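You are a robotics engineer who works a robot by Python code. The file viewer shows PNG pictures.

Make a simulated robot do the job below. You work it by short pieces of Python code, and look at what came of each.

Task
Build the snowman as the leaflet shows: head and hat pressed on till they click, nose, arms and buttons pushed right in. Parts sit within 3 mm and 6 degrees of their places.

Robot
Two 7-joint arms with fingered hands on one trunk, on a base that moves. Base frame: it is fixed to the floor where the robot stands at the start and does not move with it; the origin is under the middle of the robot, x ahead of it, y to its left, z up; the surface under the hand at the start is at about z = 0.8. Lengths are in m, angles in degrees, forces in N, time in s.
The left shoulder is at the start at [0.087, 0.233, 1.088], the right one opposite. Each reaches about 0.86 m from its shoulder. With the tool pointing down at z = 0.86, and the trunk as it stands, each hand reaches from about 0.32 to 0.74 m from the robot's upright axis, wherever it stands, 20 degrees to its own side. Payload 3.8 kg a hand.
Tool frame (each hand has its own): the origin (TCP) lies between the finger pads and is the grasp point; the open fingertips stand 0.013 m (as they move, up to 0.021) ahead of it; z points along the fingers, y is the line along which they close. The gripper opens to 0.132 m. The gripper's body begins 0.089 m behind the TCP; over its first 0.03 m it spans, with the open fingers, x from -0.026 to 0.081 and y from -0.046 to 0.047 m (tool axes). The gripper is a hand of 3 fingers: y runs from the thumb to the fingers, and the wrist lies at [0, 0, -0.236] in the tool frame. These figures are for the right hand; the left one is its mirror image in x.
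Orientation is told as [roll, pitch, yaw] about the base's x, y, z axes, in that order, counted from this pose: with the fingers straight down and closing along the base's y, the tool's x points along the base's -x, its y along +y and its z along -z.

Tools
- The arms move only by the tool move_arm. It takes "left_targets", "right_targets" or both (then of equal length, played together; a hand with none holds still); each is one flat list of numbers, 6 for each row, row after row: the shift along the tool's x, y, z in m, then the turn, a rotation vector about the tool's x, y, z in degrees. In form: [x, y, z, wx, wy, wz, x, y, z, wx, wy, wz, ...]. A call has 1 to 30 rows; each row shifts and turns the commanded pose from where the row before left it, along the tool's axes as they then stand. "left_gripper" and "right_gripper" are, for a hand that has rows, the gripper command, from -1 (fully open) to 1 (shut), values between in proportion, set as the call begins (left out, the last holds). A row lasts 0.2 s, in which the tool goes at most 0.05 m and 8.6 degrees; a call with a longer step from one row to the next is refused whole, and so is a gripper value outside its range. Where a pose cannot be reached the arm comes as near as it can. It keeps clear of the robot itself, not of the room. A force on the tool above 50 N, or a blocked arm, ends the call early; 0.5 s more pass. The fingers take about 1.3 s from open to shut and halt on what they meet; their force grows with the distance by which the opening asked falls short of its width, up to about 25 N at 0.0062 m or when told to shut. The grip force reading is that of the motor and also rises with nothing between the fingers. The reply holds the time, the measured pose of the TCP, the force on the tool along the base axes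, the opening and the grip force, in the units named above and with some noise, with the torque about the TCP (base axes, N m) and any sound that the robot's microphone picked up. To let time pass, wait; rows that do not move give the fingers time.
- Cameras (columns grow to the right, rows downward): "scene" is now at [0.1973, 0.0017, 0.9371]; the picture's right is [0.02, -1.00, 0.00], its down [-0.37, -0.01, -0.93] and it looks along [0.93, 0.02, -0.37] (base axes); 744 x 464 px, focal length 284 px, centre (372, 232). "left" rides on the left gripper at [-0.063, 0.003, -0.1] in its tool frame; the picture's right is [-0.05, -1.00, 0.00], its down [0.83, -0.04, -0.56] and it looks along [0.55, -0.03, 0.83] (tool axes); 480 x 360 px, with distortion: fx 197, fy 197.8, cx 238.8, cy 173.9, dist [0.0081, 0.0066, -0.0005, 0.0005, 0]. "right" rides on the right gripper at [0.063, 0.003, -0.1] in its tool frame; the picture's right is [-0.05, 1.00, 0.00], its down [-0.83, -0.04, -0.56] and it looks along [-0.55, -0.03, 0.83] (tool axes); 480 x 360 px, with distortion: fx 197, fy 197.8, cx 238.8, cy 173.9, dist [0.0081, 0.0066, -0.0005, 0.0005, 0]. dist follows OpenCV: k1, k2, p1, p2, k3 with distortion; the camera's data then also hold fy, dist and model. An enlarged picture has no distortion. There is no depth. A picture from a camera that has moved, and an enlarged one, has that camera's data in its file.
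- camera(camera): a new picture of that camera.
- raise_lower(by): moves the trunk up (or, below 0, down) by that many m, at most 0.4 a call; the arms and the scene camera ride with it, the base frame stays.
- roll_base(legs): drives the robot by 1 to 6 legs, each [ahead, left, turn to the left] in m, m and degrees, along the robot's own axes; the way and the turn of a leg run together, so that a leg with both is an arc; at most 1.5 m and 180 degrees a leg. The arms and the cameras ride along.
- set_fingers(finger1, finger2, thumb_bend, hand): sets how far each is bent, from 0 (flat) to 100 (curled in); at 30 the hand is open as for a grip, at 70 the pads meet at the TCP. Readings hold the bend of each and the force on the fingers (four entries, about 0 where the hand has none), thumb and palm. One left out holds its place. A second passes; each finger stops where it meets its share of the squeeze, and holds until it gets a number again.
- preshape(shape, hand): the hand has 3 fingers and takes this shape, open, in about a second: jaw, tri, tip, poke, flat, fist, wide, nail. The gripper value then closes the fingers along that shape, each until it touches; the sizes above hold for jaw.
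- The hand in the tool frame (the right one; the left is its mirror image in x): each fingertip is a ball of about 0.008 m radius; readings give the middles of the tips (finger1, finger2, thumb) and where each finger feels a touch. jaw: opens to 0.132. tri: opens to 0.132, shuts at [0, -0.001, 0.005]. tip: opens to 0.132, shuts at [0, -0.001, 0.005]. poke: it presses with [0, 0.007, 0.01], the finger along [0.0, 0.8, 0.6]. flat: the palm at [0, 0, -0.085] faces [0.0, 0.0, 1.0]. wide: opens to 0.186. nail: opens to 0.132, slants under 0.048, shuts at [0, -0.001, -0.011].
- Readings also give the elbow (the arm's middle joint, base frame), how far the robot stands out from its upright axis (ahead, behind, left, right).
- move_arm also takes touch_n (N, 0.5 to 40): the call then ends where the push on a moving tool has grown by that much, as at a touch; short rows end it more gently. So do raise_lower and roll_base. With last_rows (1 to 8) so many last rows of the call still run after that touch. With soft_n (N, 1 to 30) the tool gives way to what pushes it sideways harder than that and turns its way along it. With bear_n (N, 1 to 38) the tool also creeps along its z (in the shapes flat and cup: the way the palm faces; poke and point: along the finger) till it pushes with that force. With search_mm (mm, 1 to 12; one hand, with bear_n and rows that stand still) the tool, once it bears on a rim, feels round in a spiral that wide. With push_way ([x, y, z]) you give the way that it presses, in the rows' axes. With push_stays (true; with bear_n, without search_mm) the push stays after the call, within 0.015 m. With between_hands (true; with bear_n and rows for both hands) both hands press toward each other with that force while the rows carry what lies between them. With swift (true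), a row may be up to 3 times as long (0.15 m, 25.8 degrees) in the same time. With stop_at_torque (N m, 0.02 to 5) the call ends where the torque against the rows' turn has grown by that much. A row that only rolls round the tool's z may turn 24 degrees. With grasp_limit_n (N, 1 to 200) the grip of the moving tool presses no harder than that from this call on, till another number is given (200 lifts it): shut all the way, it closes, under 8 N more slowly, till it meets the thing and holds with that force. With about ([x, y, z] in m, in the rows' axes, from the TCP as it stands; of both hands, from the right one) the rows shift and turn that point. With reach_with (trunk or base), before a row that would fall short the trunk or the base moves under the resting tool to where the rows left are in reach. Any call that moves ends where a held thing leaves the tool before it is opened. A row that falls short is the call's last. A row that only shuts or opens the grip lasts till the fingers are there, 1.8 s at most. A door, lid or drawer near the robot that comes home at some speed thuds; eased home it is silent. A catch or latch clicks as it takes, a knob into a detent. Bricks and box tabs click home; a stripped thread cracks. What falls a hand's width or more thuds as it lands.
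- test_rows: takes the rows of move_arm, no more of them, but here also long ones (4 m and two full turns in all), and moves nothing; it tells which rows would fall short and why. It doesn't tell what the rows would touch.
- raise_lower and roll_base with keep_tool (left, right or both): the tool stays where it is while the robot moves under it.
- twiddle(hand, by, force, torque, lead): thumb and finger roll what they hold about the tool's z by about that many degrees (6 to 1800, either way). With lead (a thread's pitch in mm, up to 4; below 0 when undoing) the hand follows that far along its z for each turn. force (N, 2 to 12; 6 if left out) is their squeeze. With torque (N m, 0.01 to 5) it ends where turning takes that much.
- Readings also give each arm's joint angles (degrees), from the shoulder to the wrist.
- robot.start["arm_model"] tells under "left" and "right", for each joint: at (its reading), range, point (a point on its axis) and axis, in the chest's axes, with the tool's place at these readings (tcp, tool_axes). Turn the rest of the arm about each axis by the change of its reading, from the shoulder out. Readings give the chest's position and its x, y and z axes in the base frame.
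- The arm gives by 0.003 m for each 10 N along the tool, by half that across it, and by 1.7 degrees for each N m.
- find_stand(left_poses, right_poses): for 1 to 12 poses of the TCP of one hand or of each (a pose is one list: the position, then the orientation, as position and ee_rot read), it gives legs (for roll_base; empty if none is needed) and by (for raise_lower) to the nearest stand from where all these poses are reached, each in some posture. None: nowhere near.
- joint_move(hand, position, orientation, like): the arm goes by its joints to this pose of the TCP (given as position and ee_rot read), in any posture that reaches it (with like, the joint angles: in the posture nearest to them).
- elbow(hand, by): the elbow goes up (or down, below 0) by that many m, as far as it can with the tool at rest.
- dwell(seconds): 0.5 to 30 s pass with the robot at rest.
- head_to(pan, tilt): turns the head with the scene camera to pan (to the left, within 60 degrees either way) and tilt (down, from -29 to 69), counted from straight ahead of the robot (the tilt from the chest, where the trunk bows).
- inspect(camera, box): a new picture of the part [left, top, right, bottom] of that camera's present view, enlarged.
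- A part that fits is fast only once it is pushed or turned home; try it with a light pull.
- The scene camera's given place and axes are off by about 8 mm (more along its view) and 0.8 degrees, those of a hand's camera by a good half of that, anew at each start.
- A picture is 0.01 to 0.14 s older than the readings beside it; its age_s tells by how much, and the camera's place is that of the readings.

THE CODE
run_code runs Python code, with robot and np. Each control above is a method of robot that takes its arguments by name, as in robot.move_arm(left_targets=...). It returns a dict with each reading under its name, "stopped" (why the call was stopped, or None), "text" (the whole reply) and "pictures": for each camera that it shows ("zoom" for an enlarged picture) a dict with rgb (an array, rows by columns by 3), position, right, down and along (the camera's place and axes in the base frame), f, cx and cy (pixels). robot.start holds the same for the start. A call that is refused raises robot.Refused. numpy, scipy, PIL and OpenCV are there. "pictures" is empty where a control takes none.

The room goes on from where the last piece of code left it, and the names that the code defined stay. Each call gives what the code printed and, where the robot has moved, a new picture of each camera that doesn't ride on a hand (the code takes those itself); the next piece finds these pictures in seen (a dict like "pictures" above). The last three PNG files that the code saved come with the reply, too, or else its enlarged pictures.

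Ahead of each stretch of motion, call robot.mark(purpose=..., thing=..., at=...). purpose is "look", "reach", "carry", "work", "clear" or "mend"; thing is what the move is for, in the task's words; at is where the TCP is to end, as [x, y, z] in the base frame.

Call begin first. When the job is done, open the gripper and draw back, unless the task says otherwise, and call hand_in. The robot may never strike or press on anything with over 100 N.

Request:
begin()

```text
The code runs in /workdir/runs/start0.
time: 0.0
left_position: [0.4839, 0.1519, 1.1181]
left_ee_rot: [0.0, 0.0, -0.1]
left_ft_force: [0.4, -0.5, -1.2]
left_wrist_torque: [-0.03, 0.02, -0.01]
left_grip_width: 0.132
left_grip_force: 0.1
left_shape: jaw
left_bend: [30.0, 30.0, 30.0]
left_finger forces: [0.0, 0.1, 0.1, 0.0, 0.1, 0.1]
left_fingertips: [[-0.0119, 0.074, 0.0053], [0.0122, 0.0747, 0.0059], [-0.0001, -0.0754, 0.0041]]
left_joint angles: [132.8, 61.8, -62.6, 88.8, -67.0, 115.2, -25.4]
left_elbow: [0.3465, 0.3783, 1.2178]
right_position: [0.4365, -0.2539, 1.0834]
right_ee_rot: [0.0, -0.1, 0.1]
right_ft_force: [-0.2, 1.0, 0.3]
right_wrist_torque: [-0.06, -0.01, -0.02]
right_grip_width: 0.1317
right_grip_force: 0.0
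right_shape: jaw
right_bend: [30.0, 30.0, 30.0]
right_finger forces: [0.1, 0.0, 0.0, 0.1, 0.0, 0.0]
right_fingertips: [[0.0115, 0.0741, 0.0051], [-0.0123, 0.0742, 0.0054], [-0.0002, -0.0747, 0.0037]]
right_joint angles: [145.3, -15.3, 86.8, 106.0, 66.2, 115.2, 22.4]
right_elbow: [0.3115, -0.0198, 1.1836]
trunk travel left (down, up): [-0.375, 0.107]
robot x, y, heading: [0.0017, -0.0016, -0.1]
stands out: [0.571, 0.28, 0.451, 0.339]
chest position: [0.0415, 0.0005, 1.0736]
chest axes: [[0.8929, 0.0, -0.4503], [0.0, 1.0, 0.0], [0.4503, 0.0, 0.8929]]
head pan, tilt: [0.9, 21.8]
at 0 s; pictures: scene
```

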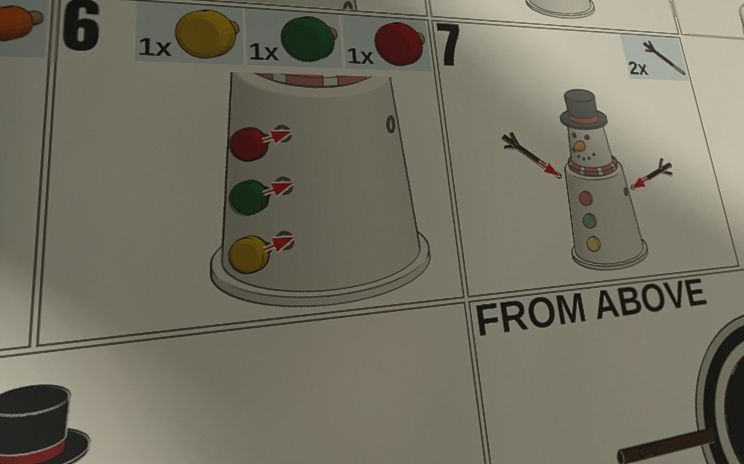

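```python
from PIL import Image
import json
def save(p,name):
    Image.fromarray(np.asarray(p['rgb']).astype(np.uint8)).save(name)
for c in ['left','right']:
    r=robot.camera(camera=c)
    p=r['pictures'][c]
    save(p,c+'.png')
    print({k:v for k,v in p.items() if k!='rgb'})
print(robot.start.keys())
print(robot.start['arm_model'])
print(robot.start['text'])
```

```text
{'position': array([0.5466, 0.1548, 1.2187]), 'right': array([ 0.0515, -0.9986, -0.0018]), 'down': array([-0.831 , -0.0439,  0.5546]), 'along': array([-0.554 , -0.027 , -0.8321]), 'f': 197.0, 'cx': 238.8, 'cy': 173.9, 'fy': 197.8, 'dist': array([ 0.0081,  0.0066, -0.0005,  0.0005,  0.    ]), 'model': 'radial', 'age_s': 0.025}
{'position': array([ 0.377 , -0.2509,  1.1828]), 'right': array([5.060e-02, 9.987e-01, 7.000e-04]), 'down': array([ 0.8299, -0.0424,  0.5563]), 'along': array([ 0.5555, -0.0276, -0.831 ]), 'f': 197.0, 'cx': 238.8, 'cy': 173.9, 'fy': 197.8, 'dist': array([ 0.0081,  0.0066, -0.0005,  0.0005,  0.    ]), 'model': 'radial', 'age_s': 0.029}
dict_keys(['stopped', 'text', 'time', 'left_position', 'left_ee_rot', 'left_ft_force', 'left_wrist_torque', 'left_grip_width', 'left_grip_force', 'left_shape', 'left_bend', 'left_finger forces', 'left_fingertips', 'left_joint angles', 'left_elbow', 'right_position', 'right_ee_rot', 'right_ft_force', 'right_wrist_torque', 'right_grip_width', 'right_grip_force', 'right_shape', 'right_bend', 'right_finger forces', 'right_fingertips', 'right_joint angles', 'right_elbow', 'trunk travel left (down, up)', 'robot x, y, heading', 'stands out', 'chest position', 'chest axes', 'head pan, tilt', 'pictures', 'arm_model'])
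{'left': {'at': [132.78, 61.76, -62.57, 88.75, -67.02, 115.16, -25.44], 'range': [[-66.0, 170.0], [-23.0, 147.0], [-147.0, 147.0], [2.0, 144.0], [-164.0, 164.0], [-115.0, 115.0], [-172.0, 172.0]], 'point': [[0.02, 0.1739, 0.0], [0.035, 0.2328, 0.0327], [0.0855, 0.2838, 0.0975], [0.2078, 0.3783, 0.2646], [0.238, 0.3166, 0.3369], [0.2695, 0.1512, 0.4492], [0.2943, 0.1512, 0.4]], 'axis': [[0.0, -0.9553, -0.2955], [-0.6792, -0.2169, 0.7011], [-0.5228, -0.5275, -0.6696], [0.8401, -0.1858, -0.5095], [-0.1557, 0.8173, -0.5548], [0.8064, 0.4295, 0.4066], [-0.4502, 0.0001, 0.8929]], 'slides': [False, False, False, False, False, False, False], 'tcp': [0.3759, 0.1512, 0.2381], 'tool_axes': [[-0.8929, 0.0, -0.4502], [0.0, 1.0, -0.0001], [0.4502, -0.0001, -0.8929]]}, 'right': {'at': [145.35, -15.33, 86.77, 106.01, 66.24, 115.16, 22.39], 'range': [[-66.0, 170.0], [-23.0, 147.0], [-147.0, 147.0], [2.0, 144.0], [-164.0, 164.0], [-115.0, 115.0], [-172.0, 172.0]], 'point': [[0.02, -0.1739, 0.0], [0.0316, -0.2319, 0.0355], [0.078, -0.1624, 0.0842], [0.1938, -0.0199, 0.2187], [0.2207, -0.0846, 0.2897], [0.2443, -0.2539, 0.398], [0.2691, -0.2539, 0.3489]], 'axis': [[0.0, -0.9553, 0.2955], [0.8226, -0.168, -0.5432], [0.4795, 0.7186, 0.5038], [0.8385, -0.2058, -0.5046], [0.1167, -0.8367, 0.5351], [0.825, 0.3816, 0.4168], [0.4508, 0.0002, -0.8926]], 'slides': [False, False, False, False, False, False, False], 'tcp': [0.3509, -0.2539, 0.187], 'tool_axes': [[-0.8926, -0.0007, -0.4508], [-0.0007, 1.0, -0.0001], [0.4508, 0.0002, -0.8926]]}}
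time: 0.0
left_position: [0.4839, 0.1519, 1.1181]
left_ee_rot: [0.0, 0.0, -0.1]
left_ft_force: [0.4, -0.5, -1.2]
left_wrist_torque: [-0.03, 0.02, -0.01]
left_grip_width: 0.132
left_grip_force: 0.1
left_shape: jaw
left_bend: [30.0, 30.0, 30.0]
left_finger forces: [0.0, 0.1, 0.1, 0.0, 0.1, 0.1]
left_fingertips: [[-0.0119, 0.074, 0.0053], [0.0122, 0.0747, 0.0059], [-0.0001, -0.0754, 0.0041]]
left_joint angles: [132.8, 61.8, -62.6, 88.8, -67.0, 115.2, -25.4]
left_elbow: [0.3465, 0.3783, 1.2178]
right_position: [0.4365, -0.2539, 1.0834]
right_ee_rot: [0.0, -0.1, 0.1]
right_ft_force: [-0.2, 1.0, 0.3]
right_wrist_torque: [-0.06, -0.01, -0.02]
right_grip_width: 0.1317
right_grip_force: 0.0
right_shape: jaw
right_bend: [30.0, 30.0, 30.0]
right_finger forces: [0.1, 0.0, 0.0, 0.1, 0.0, 0.0]
right_fingertips: [[0.0115, 0.0741, 0.0051], [-0.0123, 0.0742, 0.0054], [-0.0002, -0.0747, 0.0037]]
right_joint angles: [145.3, -15.3, 86.8, 106.0, 66.2, 115.2, 22.4]
right_elbow: [0.3115, -0.0198, 1.1836]
trunk travel left (down, up): [-0.375, 0.107]
robot x, y, heading: [0.0017, -0.0016, -0.1]
stands out: [0.571, 0.28, 0.451, 0.339]
chest position: [0.0415, 0.0005, 1.0736]
chest axes: [[0.8929, 0.0, -0.4503], [0.0, 1.0, 0.0], [0.4503, 0.0, 0.8929]]
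head pan, tilt: [0.9, 21.8]
at 0 s; pictures: left.png, right.png
```

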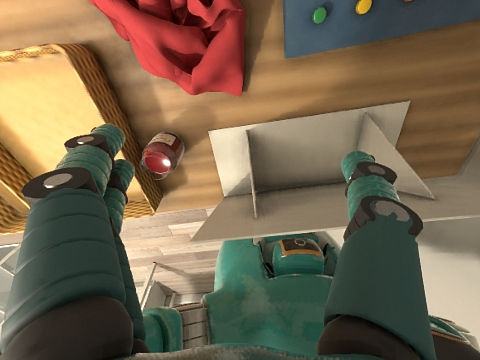

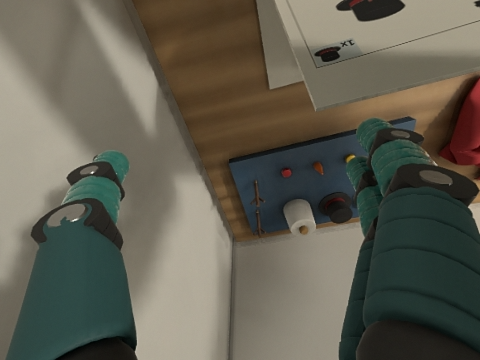

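```python
r=robot.inspect(camera='right',box=[210,120,390,255]); save(r['pictures']['zoom'],'z1.png'); print({k:v for k,v in r['pictures']['zoom'].items() if k!='rgb'}, r['pictures']['zoom']['rgb'].shape)
r=robot.inspect(camera='left',box=[260,0,480,165]); save(r['pictures']['zoom'],'z2.png')
r=robot.inspect(camera='right',box=[240,0,480,180]); save(r['pictures']['zoom'],'z3.png')
```

```text
{'position': array([ 0.377 , -0.2509,  1.1828]), 'right': array([5.060e-02, 9.987e-01, 7.000e-04]), 'down': array([ 0.8299, -0.0424,  0.5563]), 'along': array([ 0.5555, -0.0276, -0.831 ]), 'f': 525.8, 'cx': 78.1, 'cy': 142.9, 'age_s': 0.029} (358, 480, 3)
at 0 s; pictures: z1.png, z2.png, z3.png
```

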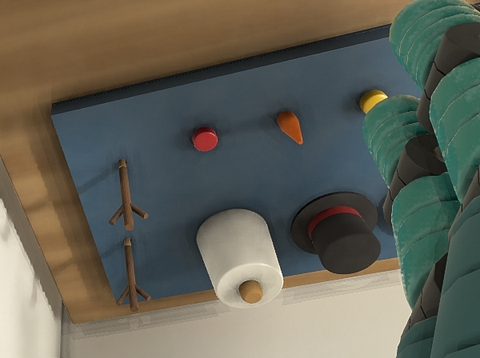

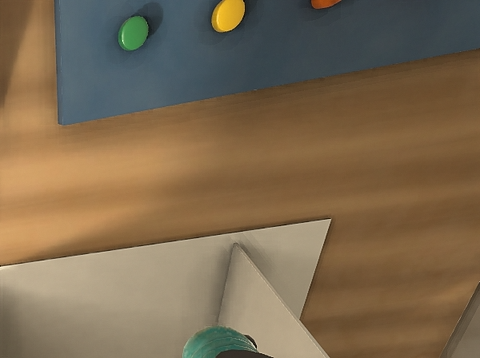

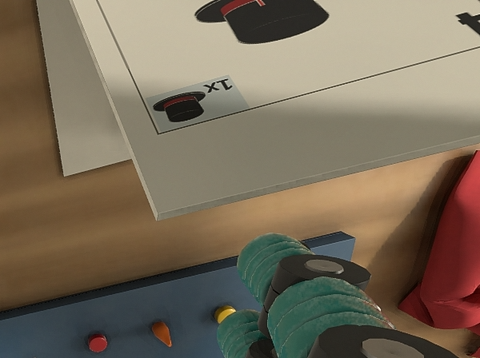

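```python
robot.mark(purpose='look',thing='leaflet',at=[0.4839,0.1519,1.1181])
r=robot.head_to(pan=25,tilt=0)
print(r['text'])
```

```text
time: 1.3
left_position: [0.4839, 0.1519, 1.1181]
left_ee_rot: [0.0, 0.0, -0.1]
left_ft_force: [-0.1, -0.2, -0.2]
left_wrist_torque: [-0.02, 0.01, -0.03]
left_grip_width: 0.132
left_grip_force: 0.0
left_shape: jaw
left_bend: [30.0, 30.0, 30.0]
left_finger forces: [0.0, 0.1, 0.1, 0.0, 0.1, 0.0]
left_fingertips: [[-0.0119, 0.074, 0.0053], [0.0122, 0.0747, 0.0059], [-0.0001, -0.0754, 0.0041]]
left_joint angles: [132.8, 61.8, -62.6, 88.8, -67.0, 115.2, -25.4]
left_elbow: [0.3465, 0.3783, 1.2178]
right_position: [0.4365, -0.2539, 1.0834]
right_ee_rot: [0.0, -0.1, 0.1]
right_ft_force: [-1.0, 0.6, -0.8]
right_wrist_torque: [-0.01, 0.01, -0.01]
right_grip_width: 0.1317
right_grip_force: 0.1
right_shape: jaw
right_bend: [30.0, 30.0, 30.0]
right_finger forces: [0.0, 0.0, 0.0, 0.0, 0.1, 0.0]
right_fingertips: [[0.0115, 0.0741, 0.0051], [-0.0123, 0.0742, 0.0054], [-0.0002, -0.0747, 0.0037]]
right_joint angles: [145.3, -15.3, 86.8, 106.0, 66.2, 115.2, 22.4]
right_elbow: [0.3115, -0.0198, 1.1836]
trunk travel left (down, up): [-0.375, 0.107]
robot x, y, heading: [0.0017, -0.0016, -0.1]
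stands out: [0.571, 0.28, 0.451, 0.339]
chest position: [0.0415, 0.0005, 1.0736]
chest axes: [[0.8929, 0.0, -0.4503], [0.0, 1.0, 0.0], [0.4503, 0.0, 0.8929]]
head pan, tilt: [25.0, -0.1]
at 1 s; pictures: scene
```

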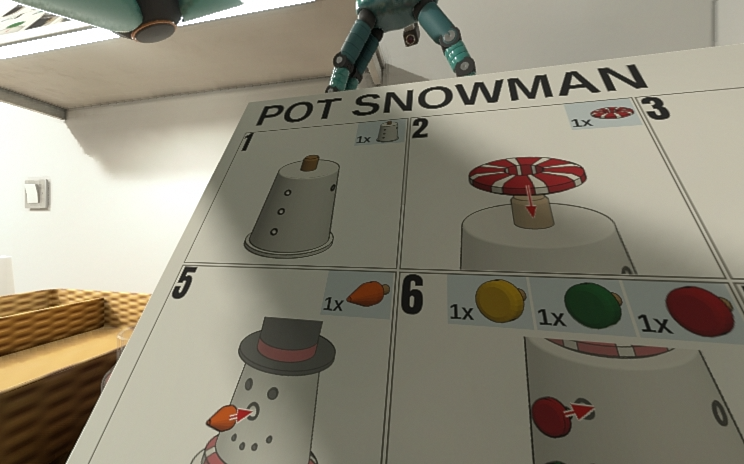

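```python
L1=seen['scene']
r=robot.head_to(pan=-28,tilt=5)
```

```text
at 3 s; pictures: scene
```

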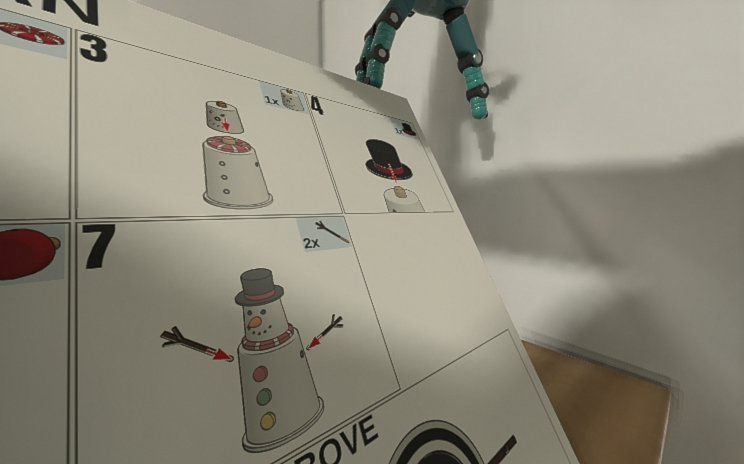

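```python
L2=seen['scene']
r=robot.inspect(camera='scene',box=[150,60,470,230]); save(r['pictures']['zoom'],'z1.png')
r=robot.inspect(camera='scene',box=[100,210,420,464]); save(r['pictures']['zoom'],'z2.png')
r=robot.head_to(pan=0,tilt=58)
```

```text
at 5 s; pictures: scene, z1.png, z2.png
```

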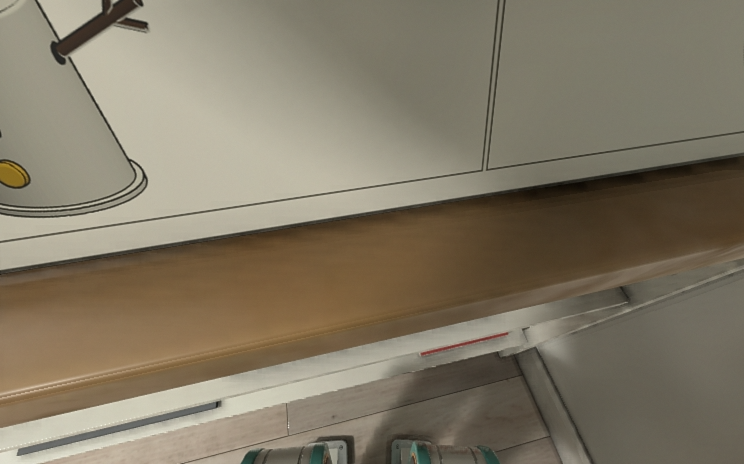

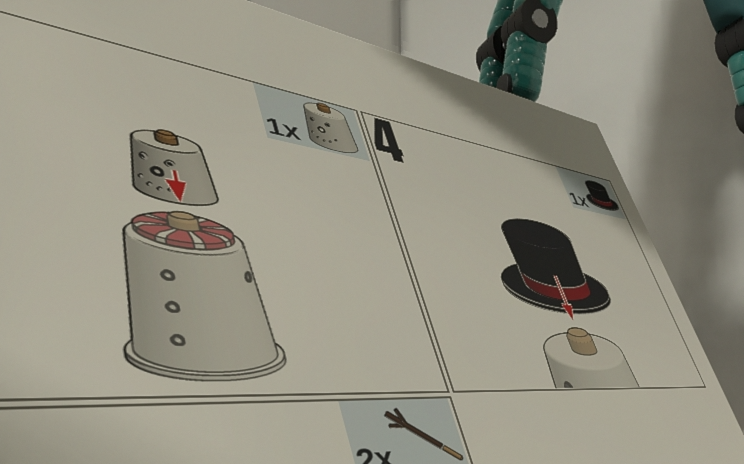

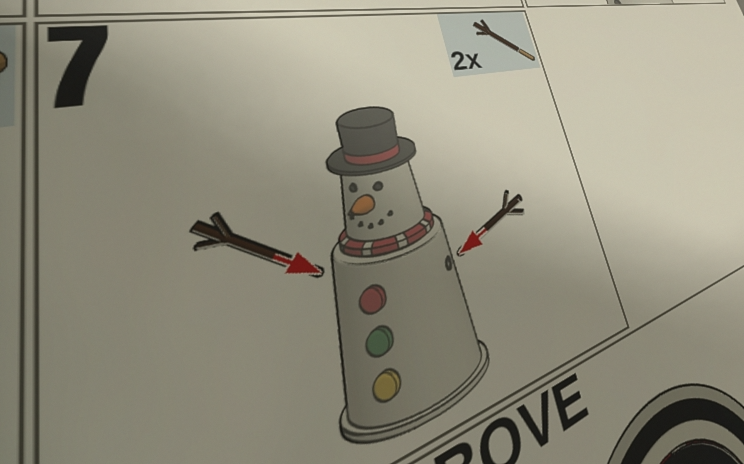

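```python
L3=seen['scene']
r=robot.head_to(pan=42,tilt=40)
L4=robot.camera(camera='scene')['pictures']['scene']; save(L4,'a.png')
r=robot.head_to(pan=-42,tilt=38)
```

```text
at 8 s; pictures: scene, a.png
```

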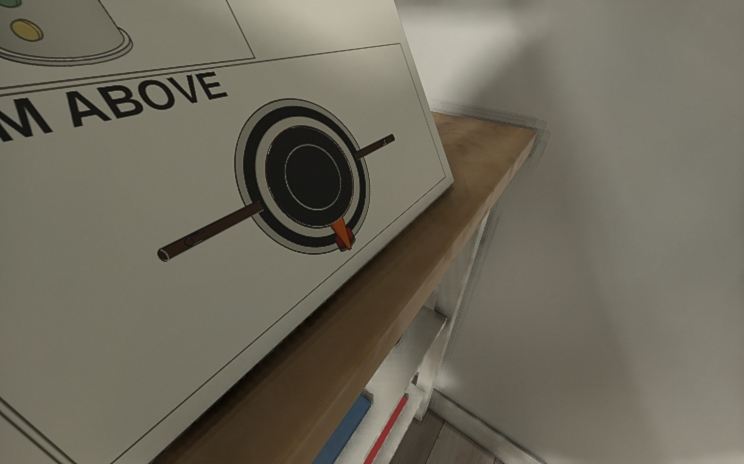

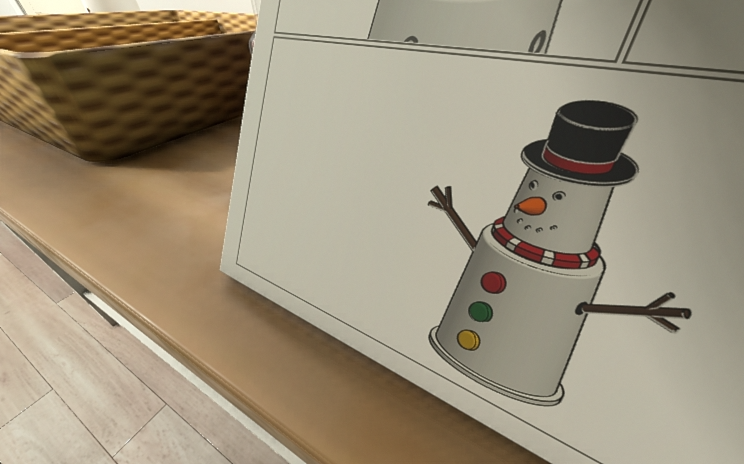

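```python
L5=seen['scene']
import cv2
def proj(p,X):
    X=np.atleast_2d(np.asarray(X,float))-np.asarray(p['position'])
    x=X@np.asarray(p['right']); y=X@np.asarray(p['down']); z=X@np.asarray(p['along'])
    xn=x/z; yn=y/z
    if 'dist' in p and p['dist'] is not None:
        k1,k2,p1,p2,k3=p['dist']; r2=xn*xn+yn*yn
        rad=1+k1*r2+k2*r2*r2+k3*r2**3
        xd=xn*rad+2*p1*xn*yn+p2*(r2+2*xn*xn); yd=yn*rad+p1*(r2+2*yn*yn)+2*p2*xn*yn
        xn,yn=xd,yd
    u=p['f']*xn+p['cx']; v=p.get('fy',p['f'])*yn+p['cy']
    u=np.where(z>0,u,-1e4); v=np.where(z>0,v,-1e4)
    return np.stack([u,v],-1)
def ray(p,u,v):
    xn=(u-p['cx'])/p['f']; yn=(v-p['cy'])/p.get('fy',p['f'])
    if 'dist' in p and p['dist'] is not None:
        q=cv2.undistortPoints(np.array([[[xn,yn]]],float),np.eye(3),np.array(p['dist'],float))[0,0]; xn,yn=q
    d=xn*np.asarray(p['right'])+yn*np.asarray(p['down'])+np.asarray(p['along'])
    return d/np.linalg.norm(d)
def onz(p,u,v,z):
    d=ray(p,u,v); o=np.asarray(p['position']); return o+d*(z-o[2])/d[2]
def tri(obs):
    A=np.zeros((3,3)); b=np.zeros(3)
    for p,u,v in obs:
        d=ray(p,u,v); M=np.eye(3)-np.outer(d,d); A+=M; b+=M@np.asarray(p['position'])
    X=np.linalg.solve(A,b)
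    res=[np.linalg.norm(np.cross(ray(p,u,v),X-np.asarray(p['position']))) for p,u,v in obs]
    return X,np.round(res,4)
def ortho(p,z,x0,x1,y0,y1,res=0.001,grid=0.05):
    xs=np.arange(x1,x0,-res); ys=np.arange(y1,y0,-res)
    XX,YY=np.meshgrid(xs,ys,indexing='ij')
    uv=proj(p,np.stack([XX.ravel(),YY.ravel(),np.full(XX.size,z)],-1)).reshape(XX.shape+(2,)).astype(np.float32)
    im=cv2.remap(np.asarray(p['rgb']).astype(np.uint8),uv[...,0],uv[...,1],cv2.INTER_CUBIC)
    if grid:
        for x in np.arange(np.ceil(x0/grid)*grid,x1,grid):
            r=int(round((x1-x)/res)); cv2.line(im,(0,r),(8,r),(255,255,0),1); cv2.putText(im,'%.2f'%x,(10,r+4),0,0.35,(255,255,0),1)
            for y in np.arange(np.ceil(y0/grid)*grid,y1,grid):
                c=int(round((y1-y)/res)); cv2.drawMarker(im,(c,r),(255,255,0),cv2.MARKER_CROSS,5,1)
        for y in np.arange(np.ceil(y0/grid)*grid,y1,grid):
            c=int(round((y1-y)/res)); cv2.putText(im,'%.2f'%y,(c-14,12),0,0.35,(255,255,0),1)
    return im
PL=robot.camera(camera='left')['pictures']['left']; PR=robot.camera(camera='right')['pictures']['right']
Image.fromarray(ortho(PL,0.8,0.1,0.9,-0.5,0.7,0.00125,0.1)).save('a.png')
Image.fromarray(ortho(PR,0.8,0.1,0.9,-0.5,0.7,0.00125,0.1)).save('b.png')
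for n,p in [('L1',L1),('L2',L2),('L3',L3),('L4',L4),('L5',L5)]: print(n,p['position'])
```

```text
L1 [0.1858 0.0424 0.9763]
L2 [ 0.1851 -0.048   0.9673]
L3 [ 1.692e-01 -1.000e-04  8.793e-01]
L4 [0.164  0.0621 0.9057]
L5 [ 0.1651 -0.0631  0.909 ]
at 8 s; pictures: a.png, b.png
```

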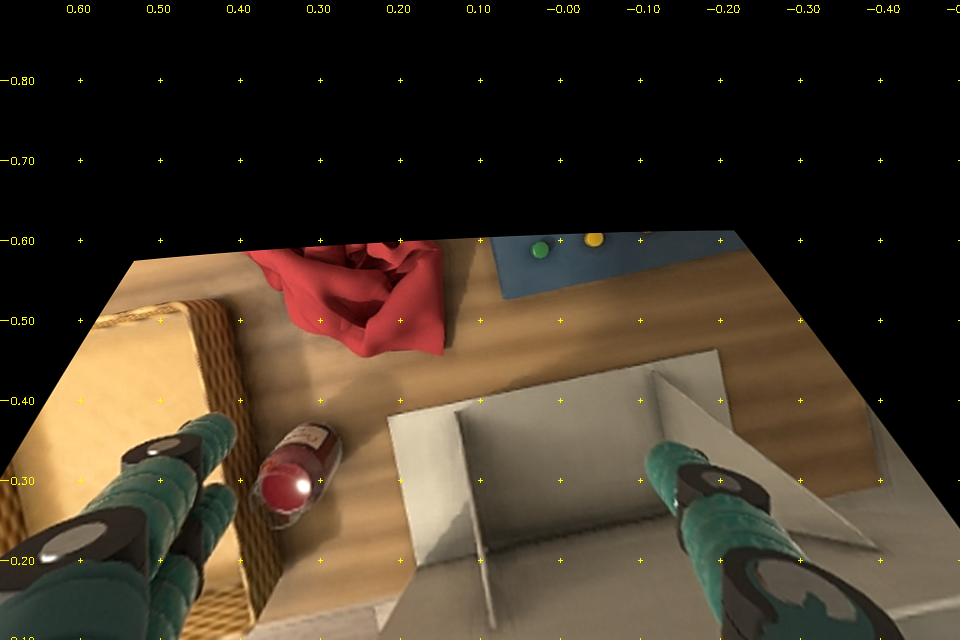

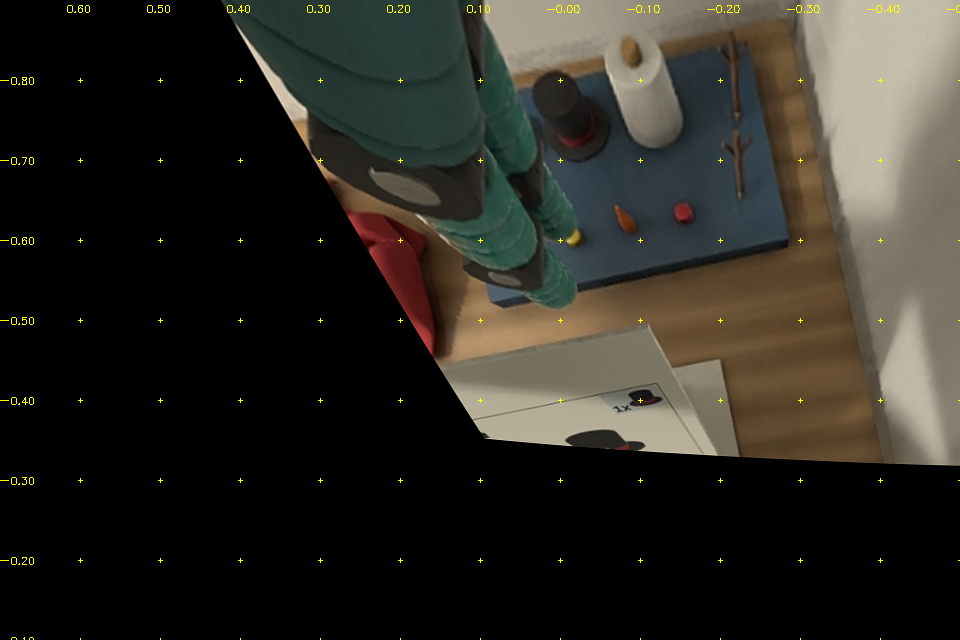

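```python
def up(p,box,s,name,step=20):
    x0,y0,x1,y1=box
    im=cv2.resize(np.asarray(p['rgb']).astype(np.uint8)[y0:y1,x0:x1],None,fx=s,fy=s,interpolation=cv2.INTER_CUBIC)
    for u in range((x0//step+1)*step,x1,step):
        c=int((u-x0+0.5)*s); cv2.line(im,(c,0),(c,6),(255,255,0),1); cv2.putText(im,str(u),(c-10,17),0,0.35,(255,255,0),1)
    for v in range((y0//step+1)*step,y1,step):
        c=int((v-y0+0.5)*s); cv2.line(im,(0,c),(6,c),(255,255,0),1); cv2.putText(im,str(v),(8,c+4),0,0.35,(255,255,0),1)
    Image.fromarray(im).save(name)
up(L1,[0,0,460,160],2.5,'a.png')
# leaflet top right corner
print('top right',tri([(PR,316,109),(L2,407,97)]))
print('top left',tri([(PL,190,243),(L1,248,101)]))
print('bottom left',onz(L4,221,270,0.8),'bottom right',onz(L5,453,183,0.8))
print('table edge',onz(L4,0,215,0.8),onz(L4,310,460,0.8),onz(L5,540,125,0.8),onz(L5,330,440,0.8))
A=onz(PR,232,240,0.8);B=onz(PR,360,226,0.8);C=onz(PR,135,0,0.8);print('wall',A,B,C)
n=np.cross(B-A,[0,0,1]);n/=np.linalg.norm(n)
for u,v in [(68,113),(200,92),(330,72)]:
    d=ray(L1,u,v);o=L1['position'];print(o+d*((A-o)@n)/(d@n))
```

```text
top right (array([ 0.41190476, -0.20720171,  1.06891383]), array([0.0014, 0.0014]))
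top left (array([0.33263078, 0.20557734, 1.06508105]), array([0.0046, 0.0046]))
bottom left [0.18517904 0.18242737 0.8       ] bottom right [ 0.27283265 -0.24699661  0.8       ]
table edge [0.11485908 0.32960417 0.8       ] [0.16718865 0.08962225 0.8       ] [ 0.28925949 -0.446721    0.8       ] [ 0.19692845 -0.07350456  0.8       ]
wall [ 0.87000715 -0.29615107  0.8       ] [0.82652151 0.06903298 0.8       ] [ 0.32191543 -0.3995166   0.8       ]
[0.65721865 1.49080599 1.41347807]
[0.73239657 0.85947619 1.39232747]
[0.78282807 0.4359621  1.37643594]
at 8 s; pictures: a.png
```

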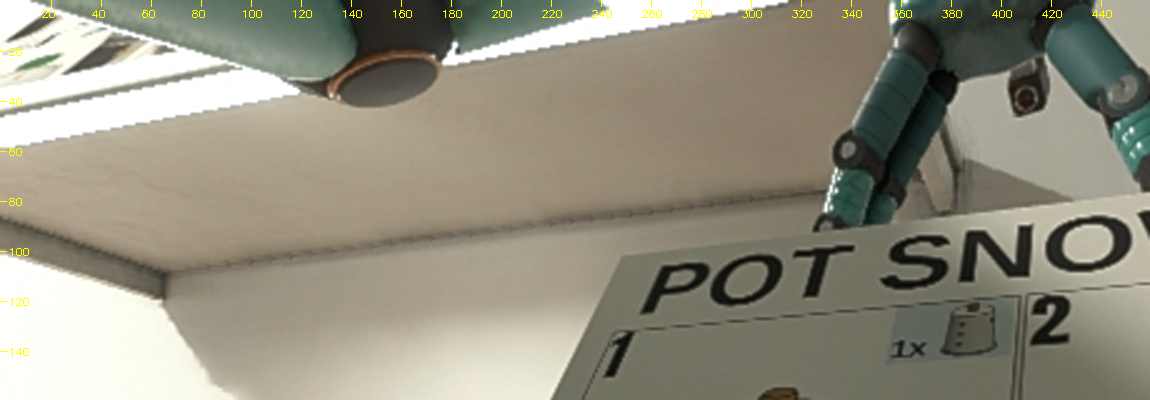

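```python
a=np.radians(12); n=np.array([np.cos(a),np.sin(a),0])
for u,v in [(66,108),(200,91),(330,74),(382,70),(382,84)]:
    d=ray(L1,u,v);o=L1['position'];print(u,v,o+d*((A-o)@n)/(d@n))
for u,v in [(0,58),(180,26),(310,1),(0,87),(370,48)]:
    X=onz(L1,u,v,1.33);print(u,v,X,(A-X)@n)
from scipy.spatial.transform import Rotation as Rot
AM=robot.start['arm_model']
def fk(hand,q,st):
    m=AM[hand]; R=np.eye(3); t=np.zeros(3); pts=[]
    for i in range(7):
        p=np.array(m['point'][i]); ax=np.array(m['axis'][i]); ax=ax/np.linalg.norm(ax)
        pts.append(R@p+t)
        Ri=Rot.from_rotvec(ax*np.radians(q[i]-m['at'][i])).as_matrix()
        t=R@(p-Ri@p)+t; R=R@Ri
    tcp=R@np.array(m['tcp'])+t; T=R@np.array(m['tool_axes']).T
    C=np.array(st['chest axes']).T; c=np.array(st['chest position'])
    return np.array([C@p+c for p in pts]),C@tcp+c,C@T
st=robot.start
for h in ['left','right']:
    p,t,T=fk(h,st[h+'_joint angles'],st); print(np.round(p,3),t,np.round(T,2))
```

```text
66 108 [0.55453019 1.18805135 1.33494748]
200 91 [0.65041819 0.73693374 1.33245438]
330 74 [0.72280252 0.39639226 1.33171249]
382 70 [0.74751275 0.28013979 1.32543195]
382 84 [0.74751263 0.28014031 1.2952973 ]
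0 58 [0.38850268 0.96949955 1.33      ] 0.2078388810347676
180 26 [0.48725212 0.54585292 1.33      ] 0.19932844148112303
310 1 [0.53852997 0.31117888 1.33      ] 0.1979626125453374
0 87 [0.42902765 1.15458587 1.33      ] 0.12971786808165087
370 48 [0.67716937 0.27536119 1.33      ] 0.0697997304245724
[[0.059 0.174 1.065]
 [0.087 0.233 1.087]
 [0.162 0.284 1.122]
 [0.346 0.379 1.216]
 [0.406 0.317 1.267]
 [0.484 0.152 1.353]
 [0.484 0.152 1.298]] [0.48412287 0.15205253 1.11692796] [[-1. -0. -0.]
 [-0.  1.  0.]
 [ 0.  0. -1.]]
[[ 0.059 -0.173  1.065]
 [ 0.086 -0.231  1.091]
 [ 0.149 -0.162  1.114]
 [ 0.313 -0.02   1.181]
 [ 0.369 -0.084  1.233]
 [ 0.439 -0.254  1.319]
 [ 0.439 -0.254  1.264]] [ 0.43884068 -0.25349036  1.08215676] [[-1.  0. -0.]
 [ 0.  1.  0.]
 [ 0.  0. -1.]]
at 8 s; pictures: none, as the robot has not moved
```

```python
R0=np.diag([-1.,1,-1])
def e2R(e): return Rot.from_euler('xyz',e,degrees=True).as_matrix()@R0
def R2e(R): return Rot.from_matrix(R@R0).as_euler('xyz',degrees=True)
S=dict(r)
def upd(r):
    global S
    if 'left_position' in r: S=dict(r)
    return r
def pose(h): return np.array(S[h+'_position'],float),e2R(S[h+'_ee_rot'])
def mkrows(p,R,way,step=0.035,ang=7.0,n=None):
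    rows=[]
    for k,(p1,R1) in enumerate(way):
        p1=np.array(p1,float)
        rv=Rot.from_matrix(R.T@R1).as_rotvec()
        m=max(1,int(np.ceil(max(np.linalg.norm(p1-p)/step,np.degrees(np.linalg.norm(rv))/ang)-1e-6)))
        if n is not None: m=max(m,n[k])
        pc,Rc=p.copy(),R.copy()
        for i in range(1,m+1):
            pn=p+(p1-p)*i/m; Rn=R@Rot.from_rotvec(rv*i/m).as_matrix()
            rows.append(list(Rc.T@(pn-pc))+list(np.degrees(rv/m)))
            pc,Rc=pn,Rn
        p,R=p1,R1
    return rows
def flat(rows): return [float(x) for r_ in rows for x in r_]
def brief(r,hs=('left','right')):
    print('t',r.get('time'),'stopped:',r.get('stopped'))
    for h in hs:
        print(h,r[h+'_position'],r[h+'_ee_rot'],'F',r[h+'_ft_force'],'T',r[h+'_wrist_torque'],'w',r[h+'_grip_width'],'gf',r[h+'_grip_force'],'q',r[h+'_joint angles'],'elb',r[h+'_elbow'])
    known=set(robot.start.keys())
    ex={k:v for k,v in r.items() if k not in known}
    if ex: print('extra',ex)
    for line in r['text'].split('\n'):
        if line.split(':')[0] not in r: print('>>',line)
def go(h,way,step=0.035,ang=7.0,grip=None,n=None,hold=0,show=True,**kw):
    p,R=pose(h); rows=mkrows(p,R,way,step,ang,n)+[[0]*6]*hold
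    a={h+'_targets':flat(rows)}
    if grip is not None: a[h+'_gripper']=grip
    r=upd(robot.move_arm(**a,**kw))
    if show: brief(r,(h,))
    return r
def test(h,way,step=0.2,ang=40):
    p,R=pose(h); rows=mkrows(p,R,way,step,ang)
    return robot.test_rows(**{h+'_targets':flat(rows)})['text']
def cam(c,name=None):
    r=robot.camera(camera=c); p=r['pictures'][c]
    if name: save(p,name)
    return p
def zoom(c,box,name=None):
    p=robot.inspect(camera=c,box=[int(round(b)) for b in box])['pictures']['zoom']
    if name: save(p,name)
    return p
print(S.keys())
tgt=([0.53,0.12,1.13],e2R([0,-28,0]))
print(np.round(tgt[1],2))
print(test('left',[tgt]))
```

```text
dict_keys(['stopped', 'text', 'time', 'left_position', 'left_ee_rot', 'left_ft_force', 'left_wrist_torque', 'left_grip_width', 'left_grip_force', 'left_shape', 'left_bend', 'left_finger forces', 'left_fingertips', 'left_joint angles', 'left_elbow', 'right_position', 'right_ee_rot', 'right_ft_force', 'right_wrist_torque', 'right_grip_width', 'right_grip_force', 'right_shape', 'right_bend', 'right_finger forces', 'right_fingertips', 'right_joint angles', 'right_elbow', 'trunk travel left (down, up)', 'robot x, y, heading', 'stands out', 'chest position', 'chest axes', 'head pan, tilt', 'pictures'])
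[[-0.88  0.    0.47]
 [ 0.    1.    0.  ]
 [-0.47  0.   -0.88]]
every row is in reach
left fingertips at the last pose, as now bent (base frame): [[0.543, 0.193, 1.131], [0.522, 0.193, 1.119], [0.532, 0.044, 1.126]]
at 8 s; pictures: scene
```

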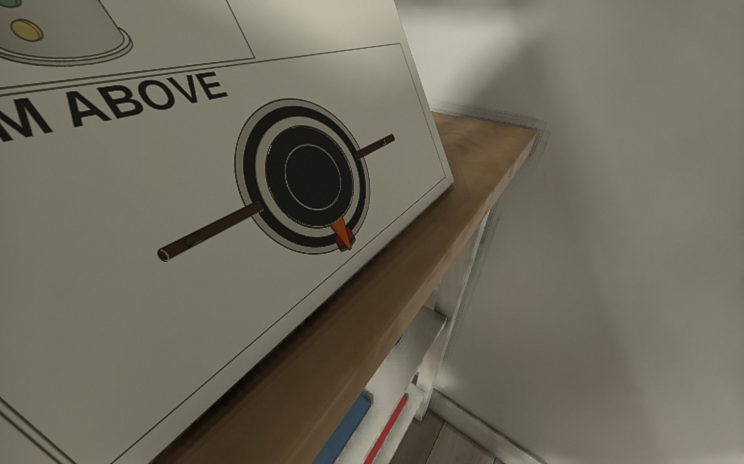

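```python
tgt=([0.58,0.09,1.07],e2R([0,-36,0]))
robot.mark(purpose='look',thing='snowman parts',at=tgt[0])
r=go('left',[tgt])
PL2=cam('left','a.png')
```

```text
t 9.6 stopped: None
left [0.579, 0.0896, 1.0694] [0.2, -36.2, 0.0] F [0.4, -0.3, 0.3] T [0.01, -0.01, 0.0] w 0.132 gf 0.1 q [133.1, 60.3, -74.6, 106.5, -100.6, 88.5, -13.7] elb [0.3536, 0.3696, 1.2169]
extra {"left joints allow a turn about the tool's z of": [160.0, -190.0]}
at 10 s; pictures: scene, a.png
```

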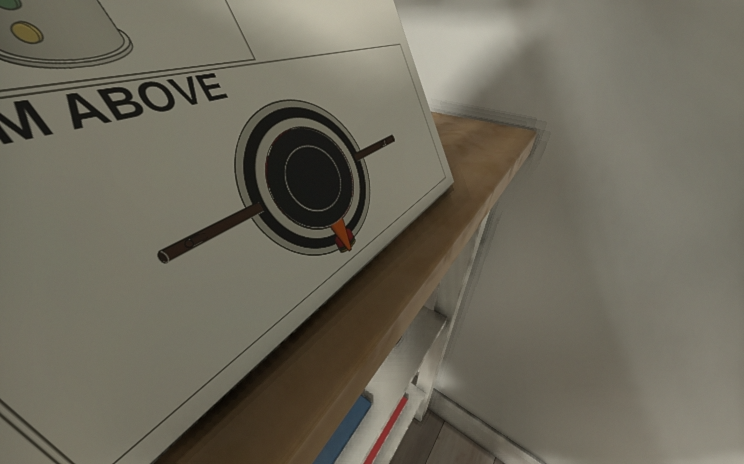

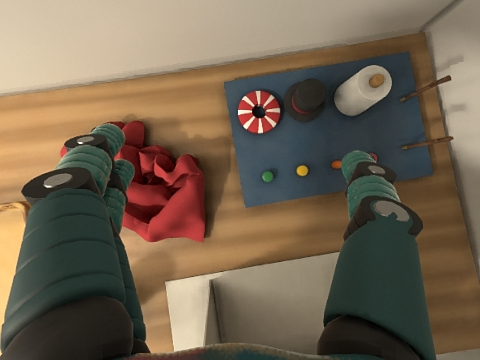

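```python
Z1=zoom('left',[300,40,420,130],'z1.png')
Z2=zoom('left',[215,30,475,225],'z2.png')
Z3=zoom('left',[0,70,240,250],'z3.png')
```

```text
at 10 s; pictures: z1.png, z2.png, z3.png
```

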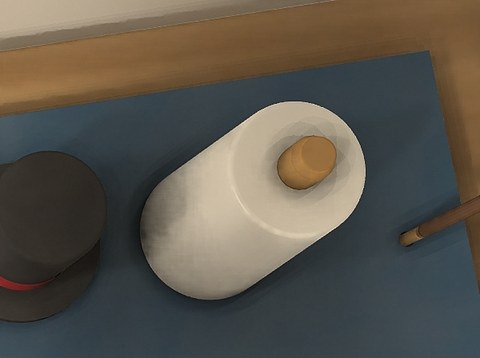

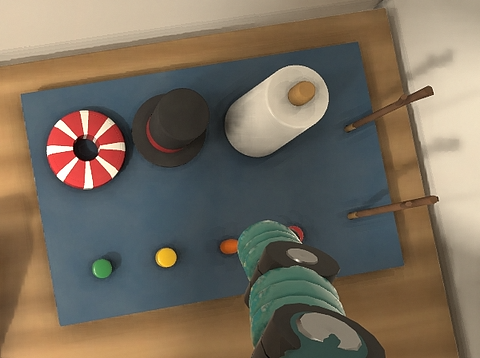

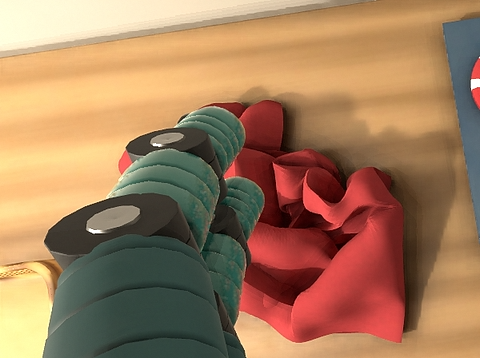

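```python
robot.mark(purpose='look',thing='snowman body',at=list(S['left_position']))
r=upd(robot.head_to(pan=60,tilt=0))
```

```text
at 12 s; pictures: scene
```

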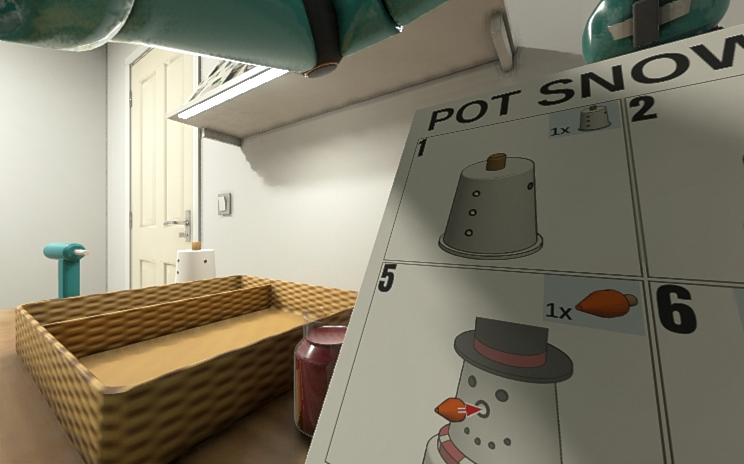

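```python
L6=seen['scene']; print({k:v for k,v in L6.items() if k!='rgb'})
Z4=zoom('scene',[135,220,259,297],'z1.png')
Z5=zoom('scene',[0,190,280,365],'z2.png')
for uv in [(196,243),(177,250),(215,250),(60,243),(16,307),(102,397),(240,275),(0,310)]:
    print(uv,ray(L6,*uv))
print(tri([(L6,196,243),(L6,196,243)]) if 0 else '')
up(L1,[0,220,120,340],6,'a.png')
```

```text
{'position': array([0.1648, 0.0721, 0.9768]), 'right': array([ 0.7174, -0.6967,  0.    ]), 'down': array([ 7.e-04,  7.e-04, -1.e+00]), 'along': array([0.6967, 0.7174, 0.001 ]), 'f': 283.5, 'cx': 372.0, 'cy': 232.0, 'age_s': 0.023}
(196, 243) [ 0.21342987  0.97643099 -0.03209696]
(177, 250) [ 0.1672644   0.98457045 -0.05141648]
(215, 250) [ 0.2615559   0.9636437  -0.05458321]
(60, 243) [-0.06237961  0.99772894 -0.02541149]
(16, 307) [-0.12537362  0.97879551 -0.16199016]
(102, 397) [ 0.00925476  0.92173964 -0.38769882]
(240, 275) [ 0.32580352  0.93570348 -0.13531833]
(0, 310) [-0.1461536   0.97559085 -0.16389512]
at 12 s; pictures: z1.png, z2.png, a.png
```

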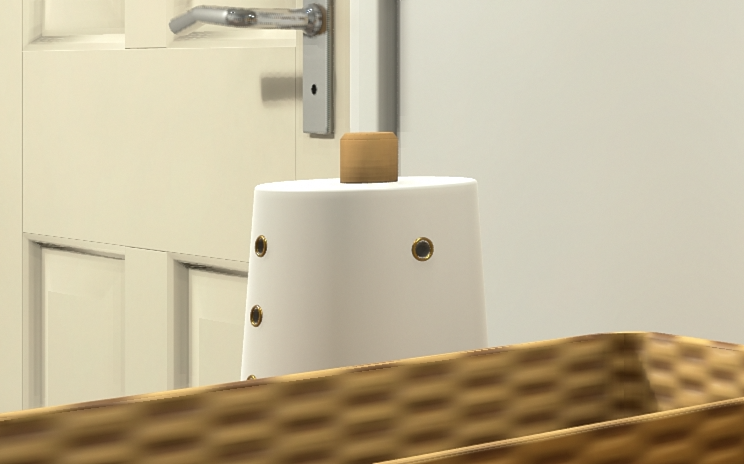

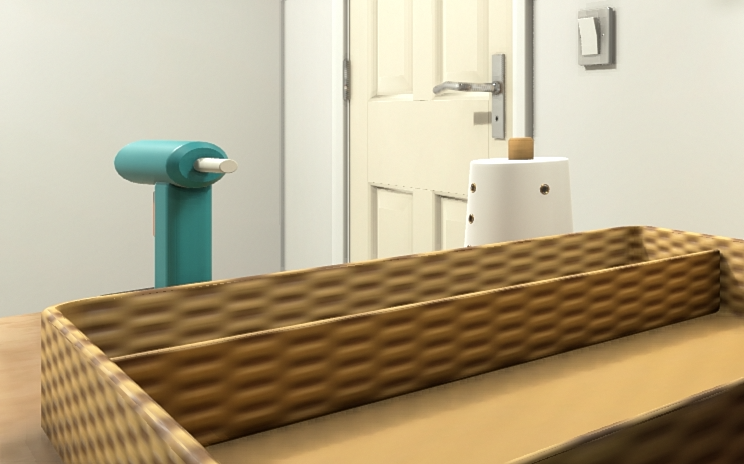

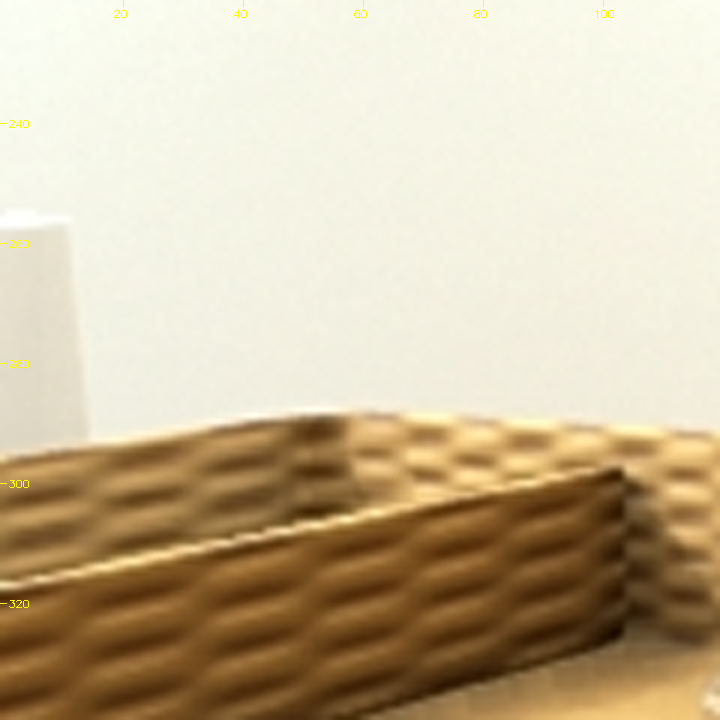

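```python
ZR1=zoom('right',[265,175,375,257],'z1.png')
ZR2=zoom('right',[225,150,345,240],'z2.png')
ZL1=zoom('left',[228,65,338,147],'z3.png')
```

```text
at 12 s; pictures: z1.png, z2.png, z3.png
```

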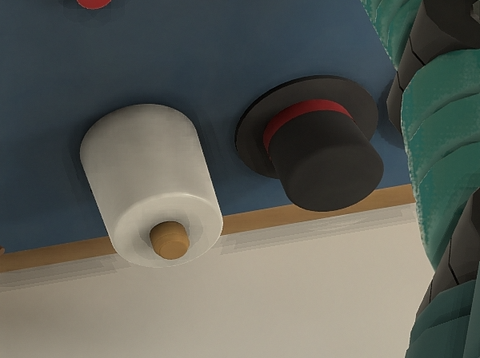

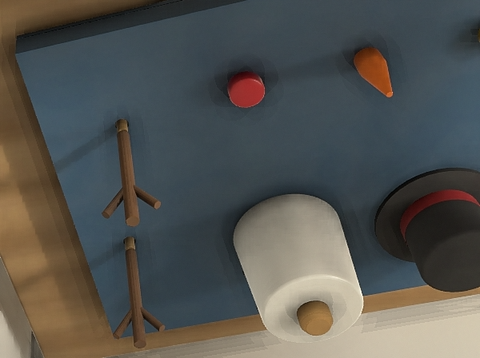

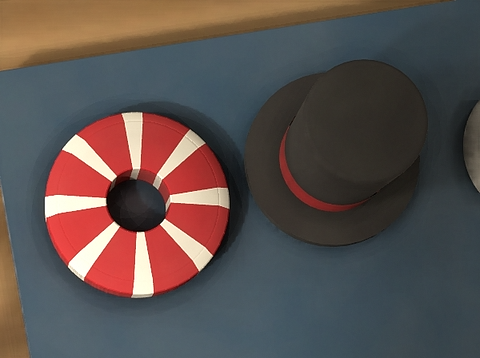

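```python
np.set_printoptions(precision=4,suppress=True)
def fitcircle(P):
    P=np.asarray(P)[:,:2]; A_=np.c_[2*P,np.ones(len(P))]; s=np.linalg.lstsq(A_,(P**2).sum(1),rcond=None)[0]
    r_=np.sqrt(s[2]+s[0]**2+s[1]**2); return s[:2],r_,np.abs(np.linalg.norm(P-s[:2],axis=1)-r_).max()
print('head peg top',tri([(ZR1,173,247),(Z1,318,154)]))
print('hat top',tri([(ZR1,334,178),(ZL1,365,121)]))
print('twig1 base',tri([(ZR2,122,122),(Z2,350,215)]),'tip',tri([(ZR2,132,222),(Z2,437,199)]))
print('twig2 base',tri([(ZR2,129,240),(Z2,348,129)]),'tip',tri([(ZR2,139,344),(Z2,431,90)]))
print('mat corner',tri([(ZR2,16,53),(Z2,403,264)]))
print('red',tri([(ZR2,246,91),(Z2,296,233)]))
print('green',tri([(PL,319.5,15.5),(Z2,102,268)]),'yellow',tri([(PL,364,6),(Z2,166,258)]))
for z in [0.815,0.825,0.835]:
    print(z,'scarf',fitcircle([onz(ZL1,u,v,z) for u,v in [(45,205),(133,113),(228,200),(140,296),(70,268),(200,140)]]),'hole',fitcircle([onz(ZL1,u,v,z) for u,v in [(106,203),(137,169),(170,198),(139,232)]]))
print('mat',[onz(Z2,u,v,0.815) for u,v in [(21,94),(357,43),(403,264),(59,325)]])
print('wall',[onz(PL2,u,v,0.8) for u,v in [(0,96),(200,67),(424,33),(480,290)]])
```

```text
head peg top (array([ 0.7368, -0.1245,  0.8927]), array([0.0047, 0.0047]))
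hat top (array([ 0.7268, -0.0321,  0.8583]), array([0.0041, 0.0041]))
twig1 base (array([ 0.6487, -0.2283,  0.8166]), array([0.0056, 0.0056])) tip (array([ 0.6479, -0.2287,  0.8998]), array([0.0047, 0.0047]))
twig2 base (array([ 0.7396, -0.2239,  0.8187]), array([0.0049, 0.0049])) tip (array([ 0.7392, -0.2242,  0.8996]), array([0.0043, 0.0043]))
mat corner (array([ 0.6   , -0.2859,  0.8159]), array([0.0057, 0.0057]))
red (array([ 0.624 , -0.1622,  0.8283]), array([0.0067, 0.0067]))
green (array([0.5873, 0.0231, 0.7969]), array([0.0006, 0.0006])) yellow (array([ 0.602 , -0.0476,  0.7921]), array([0.0009, 0.0009]))
0.815 scarf (array([0.7084, 0.0491]), np.float64(0.04070304861544785), np.float64(0.00037122562943568)) hole (array([0.7102, 0.0486]), np.float64(0.014133272400088367), np.float64(6.562257625948587e-05))
0.825 scarf (array([0.7048, 0.0503]), np.float64(0.03961181406811329), np.float64(0.00036127319968942695)) hole (array([0.7065, 0.0497]), np.float64(0.013754364292829394), np.float64(6.386325784512453e-05))
0.835 scarf (array([0.7011, 0.0515]), np.float64(0.0385205795207814), np.float64(0.0003513207699440482)) hole (array([0.7028, 0.0509]), np.float64(0.013375456185609137), np.float64(6.210393946445673e-05))
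mat [array([0.7636, 0.1177, 0.815 ]), array([ 0.8412, -0.2408,  0.815 ]), array([ 0.6047, -0.292 ,  0.815 ]), array([0.5261, 0.0677, 0.815 ])]
wall [array([0.7141, 0.5384, 0.8   ]), array([0.7981, 0.168 , 0.8   ]), array([ 0.8925, -0.2849,  0.8   ]), array([ 0.3863, -0.3938,  0.8   ])]
at 12 s; pictures: none, as the robot has not moved
```

```python
PICS={}
def keep(name,p,h):
    p=dict(p); p['hand']=h; p['tp'],p['tR']=pose(h); PICS[name]=p; return p
def keep0(name,p,h,st):
    p=dict(p); p['hand']=h; p['tp']=np.array(st[h+'_position']); p['tR']=e2R(st[h+'_ee_rot']); PICS[name]=p
keep0('PL',PL,'left',robot.start)
for n_,p_ in [('PL2',PL2),('Z1',Z1),('Z2',Z2),('ZL1',ZL1)]: keep(n_,p_,'left')
for n_,p_ in [('PR',PR),('ZR1',ZR1),('ZR2',ZR2)]: keep(n_,p_,'right')
print(robot.find_stand(right_poses=[[0.737,-0.125,0.86,0,0,102]])['text'])
robot.mark(purpose='reach',thing='scarf and head',at=list(S['left_position']))
r=upd(robot.raise_lower(by=0.10,keep_tool='both'))
brief(r); print(r['chest position'],r['chest axes'],r['trunk travel left (down, up)'],r['stands out'],r['robot x, y, heading'])
```

```text
legs: [[0.075, -0.075, 0.0], [0.0, 0.0, 30.0]]
by: 0.0
t 13.8 stopped: None
left [0.5791, 0.0901, 1.0658] [-0.2, -35.7, 0.3] F [0.0, 0.1, -0.7] T [0.01, 0.0, 0.02] w 0.132 gf 0.1 q [108.7, 51.7, -85.5, 101.1, -109.0, 72.4, -11.5] elb [0.3171, 0.3574, 1.2907]
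right [0.4394, -0.253, 1.0803] [0.2, 0.2, 0.1] F [0.5, 0.2, 0.7] T [0.01, -0.01, 0.0] w 0.1317 gf 0.2 q [121.7, -22.1, 101.3, 104.7, 80.2, 104.1, 30.0] elb [0.2683, -0.0203, 1.2403]
[-0.0114, -0.0001, 1.177] [[0.9879, 0.0, -0.155], [0.0, 1.0, 0.0], [0.155, -0.0001, 0.9879]] [-0.475, 0.007] [0.604, 0.28, 0.426, 0.34] [0.0017, -0.0016, -0.1]
at 14 s; pictures: scene
```

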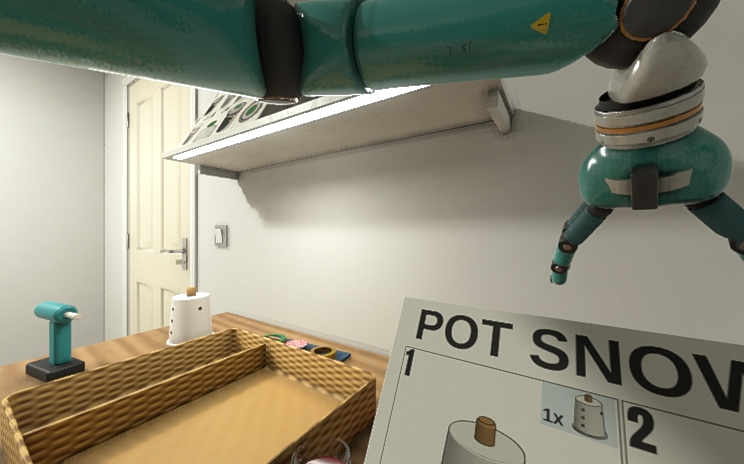

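```python
L7=seen['scene']; print({k:v for k,v in L7.items() if k!='rgb'})
Z6=zoom('scene',[128,278,252,355],'z1.png')
Z7=zoom('scene',[0,230,372,462],'z2.png')
print('peg top',tri([(Z4,369,133),(L7,190.5,288)]))
print('body base',onz(L7,189,340,0.8),'gun',onz(L7,55,376,0.8))
r=upd(robot.head_to(pan=-5,tilt=25))
```

```text
{'position': array([0.1778, 0.072 , 1.1075]), 'right': array([ 0.7175, -0.6966,  0.0001]), 'down': array([ 0.001 ,  0.0008, -1.    ]), 'along': array([0.6966, 0.7175, 0.0013]), 'f': 283.5, 'cx': 372.0, 'cy': 232.0, 'age_s': 0.027}
peg top (array([0.3704, 1.0116, 0.9489]), array([0.0009, 0.0009]))
body base [0.3672 1.0174 0.8   ] gun [0.114  0.9803 0.8   ]
at 15 s; pictures: scene, z1.png, z2.png
```

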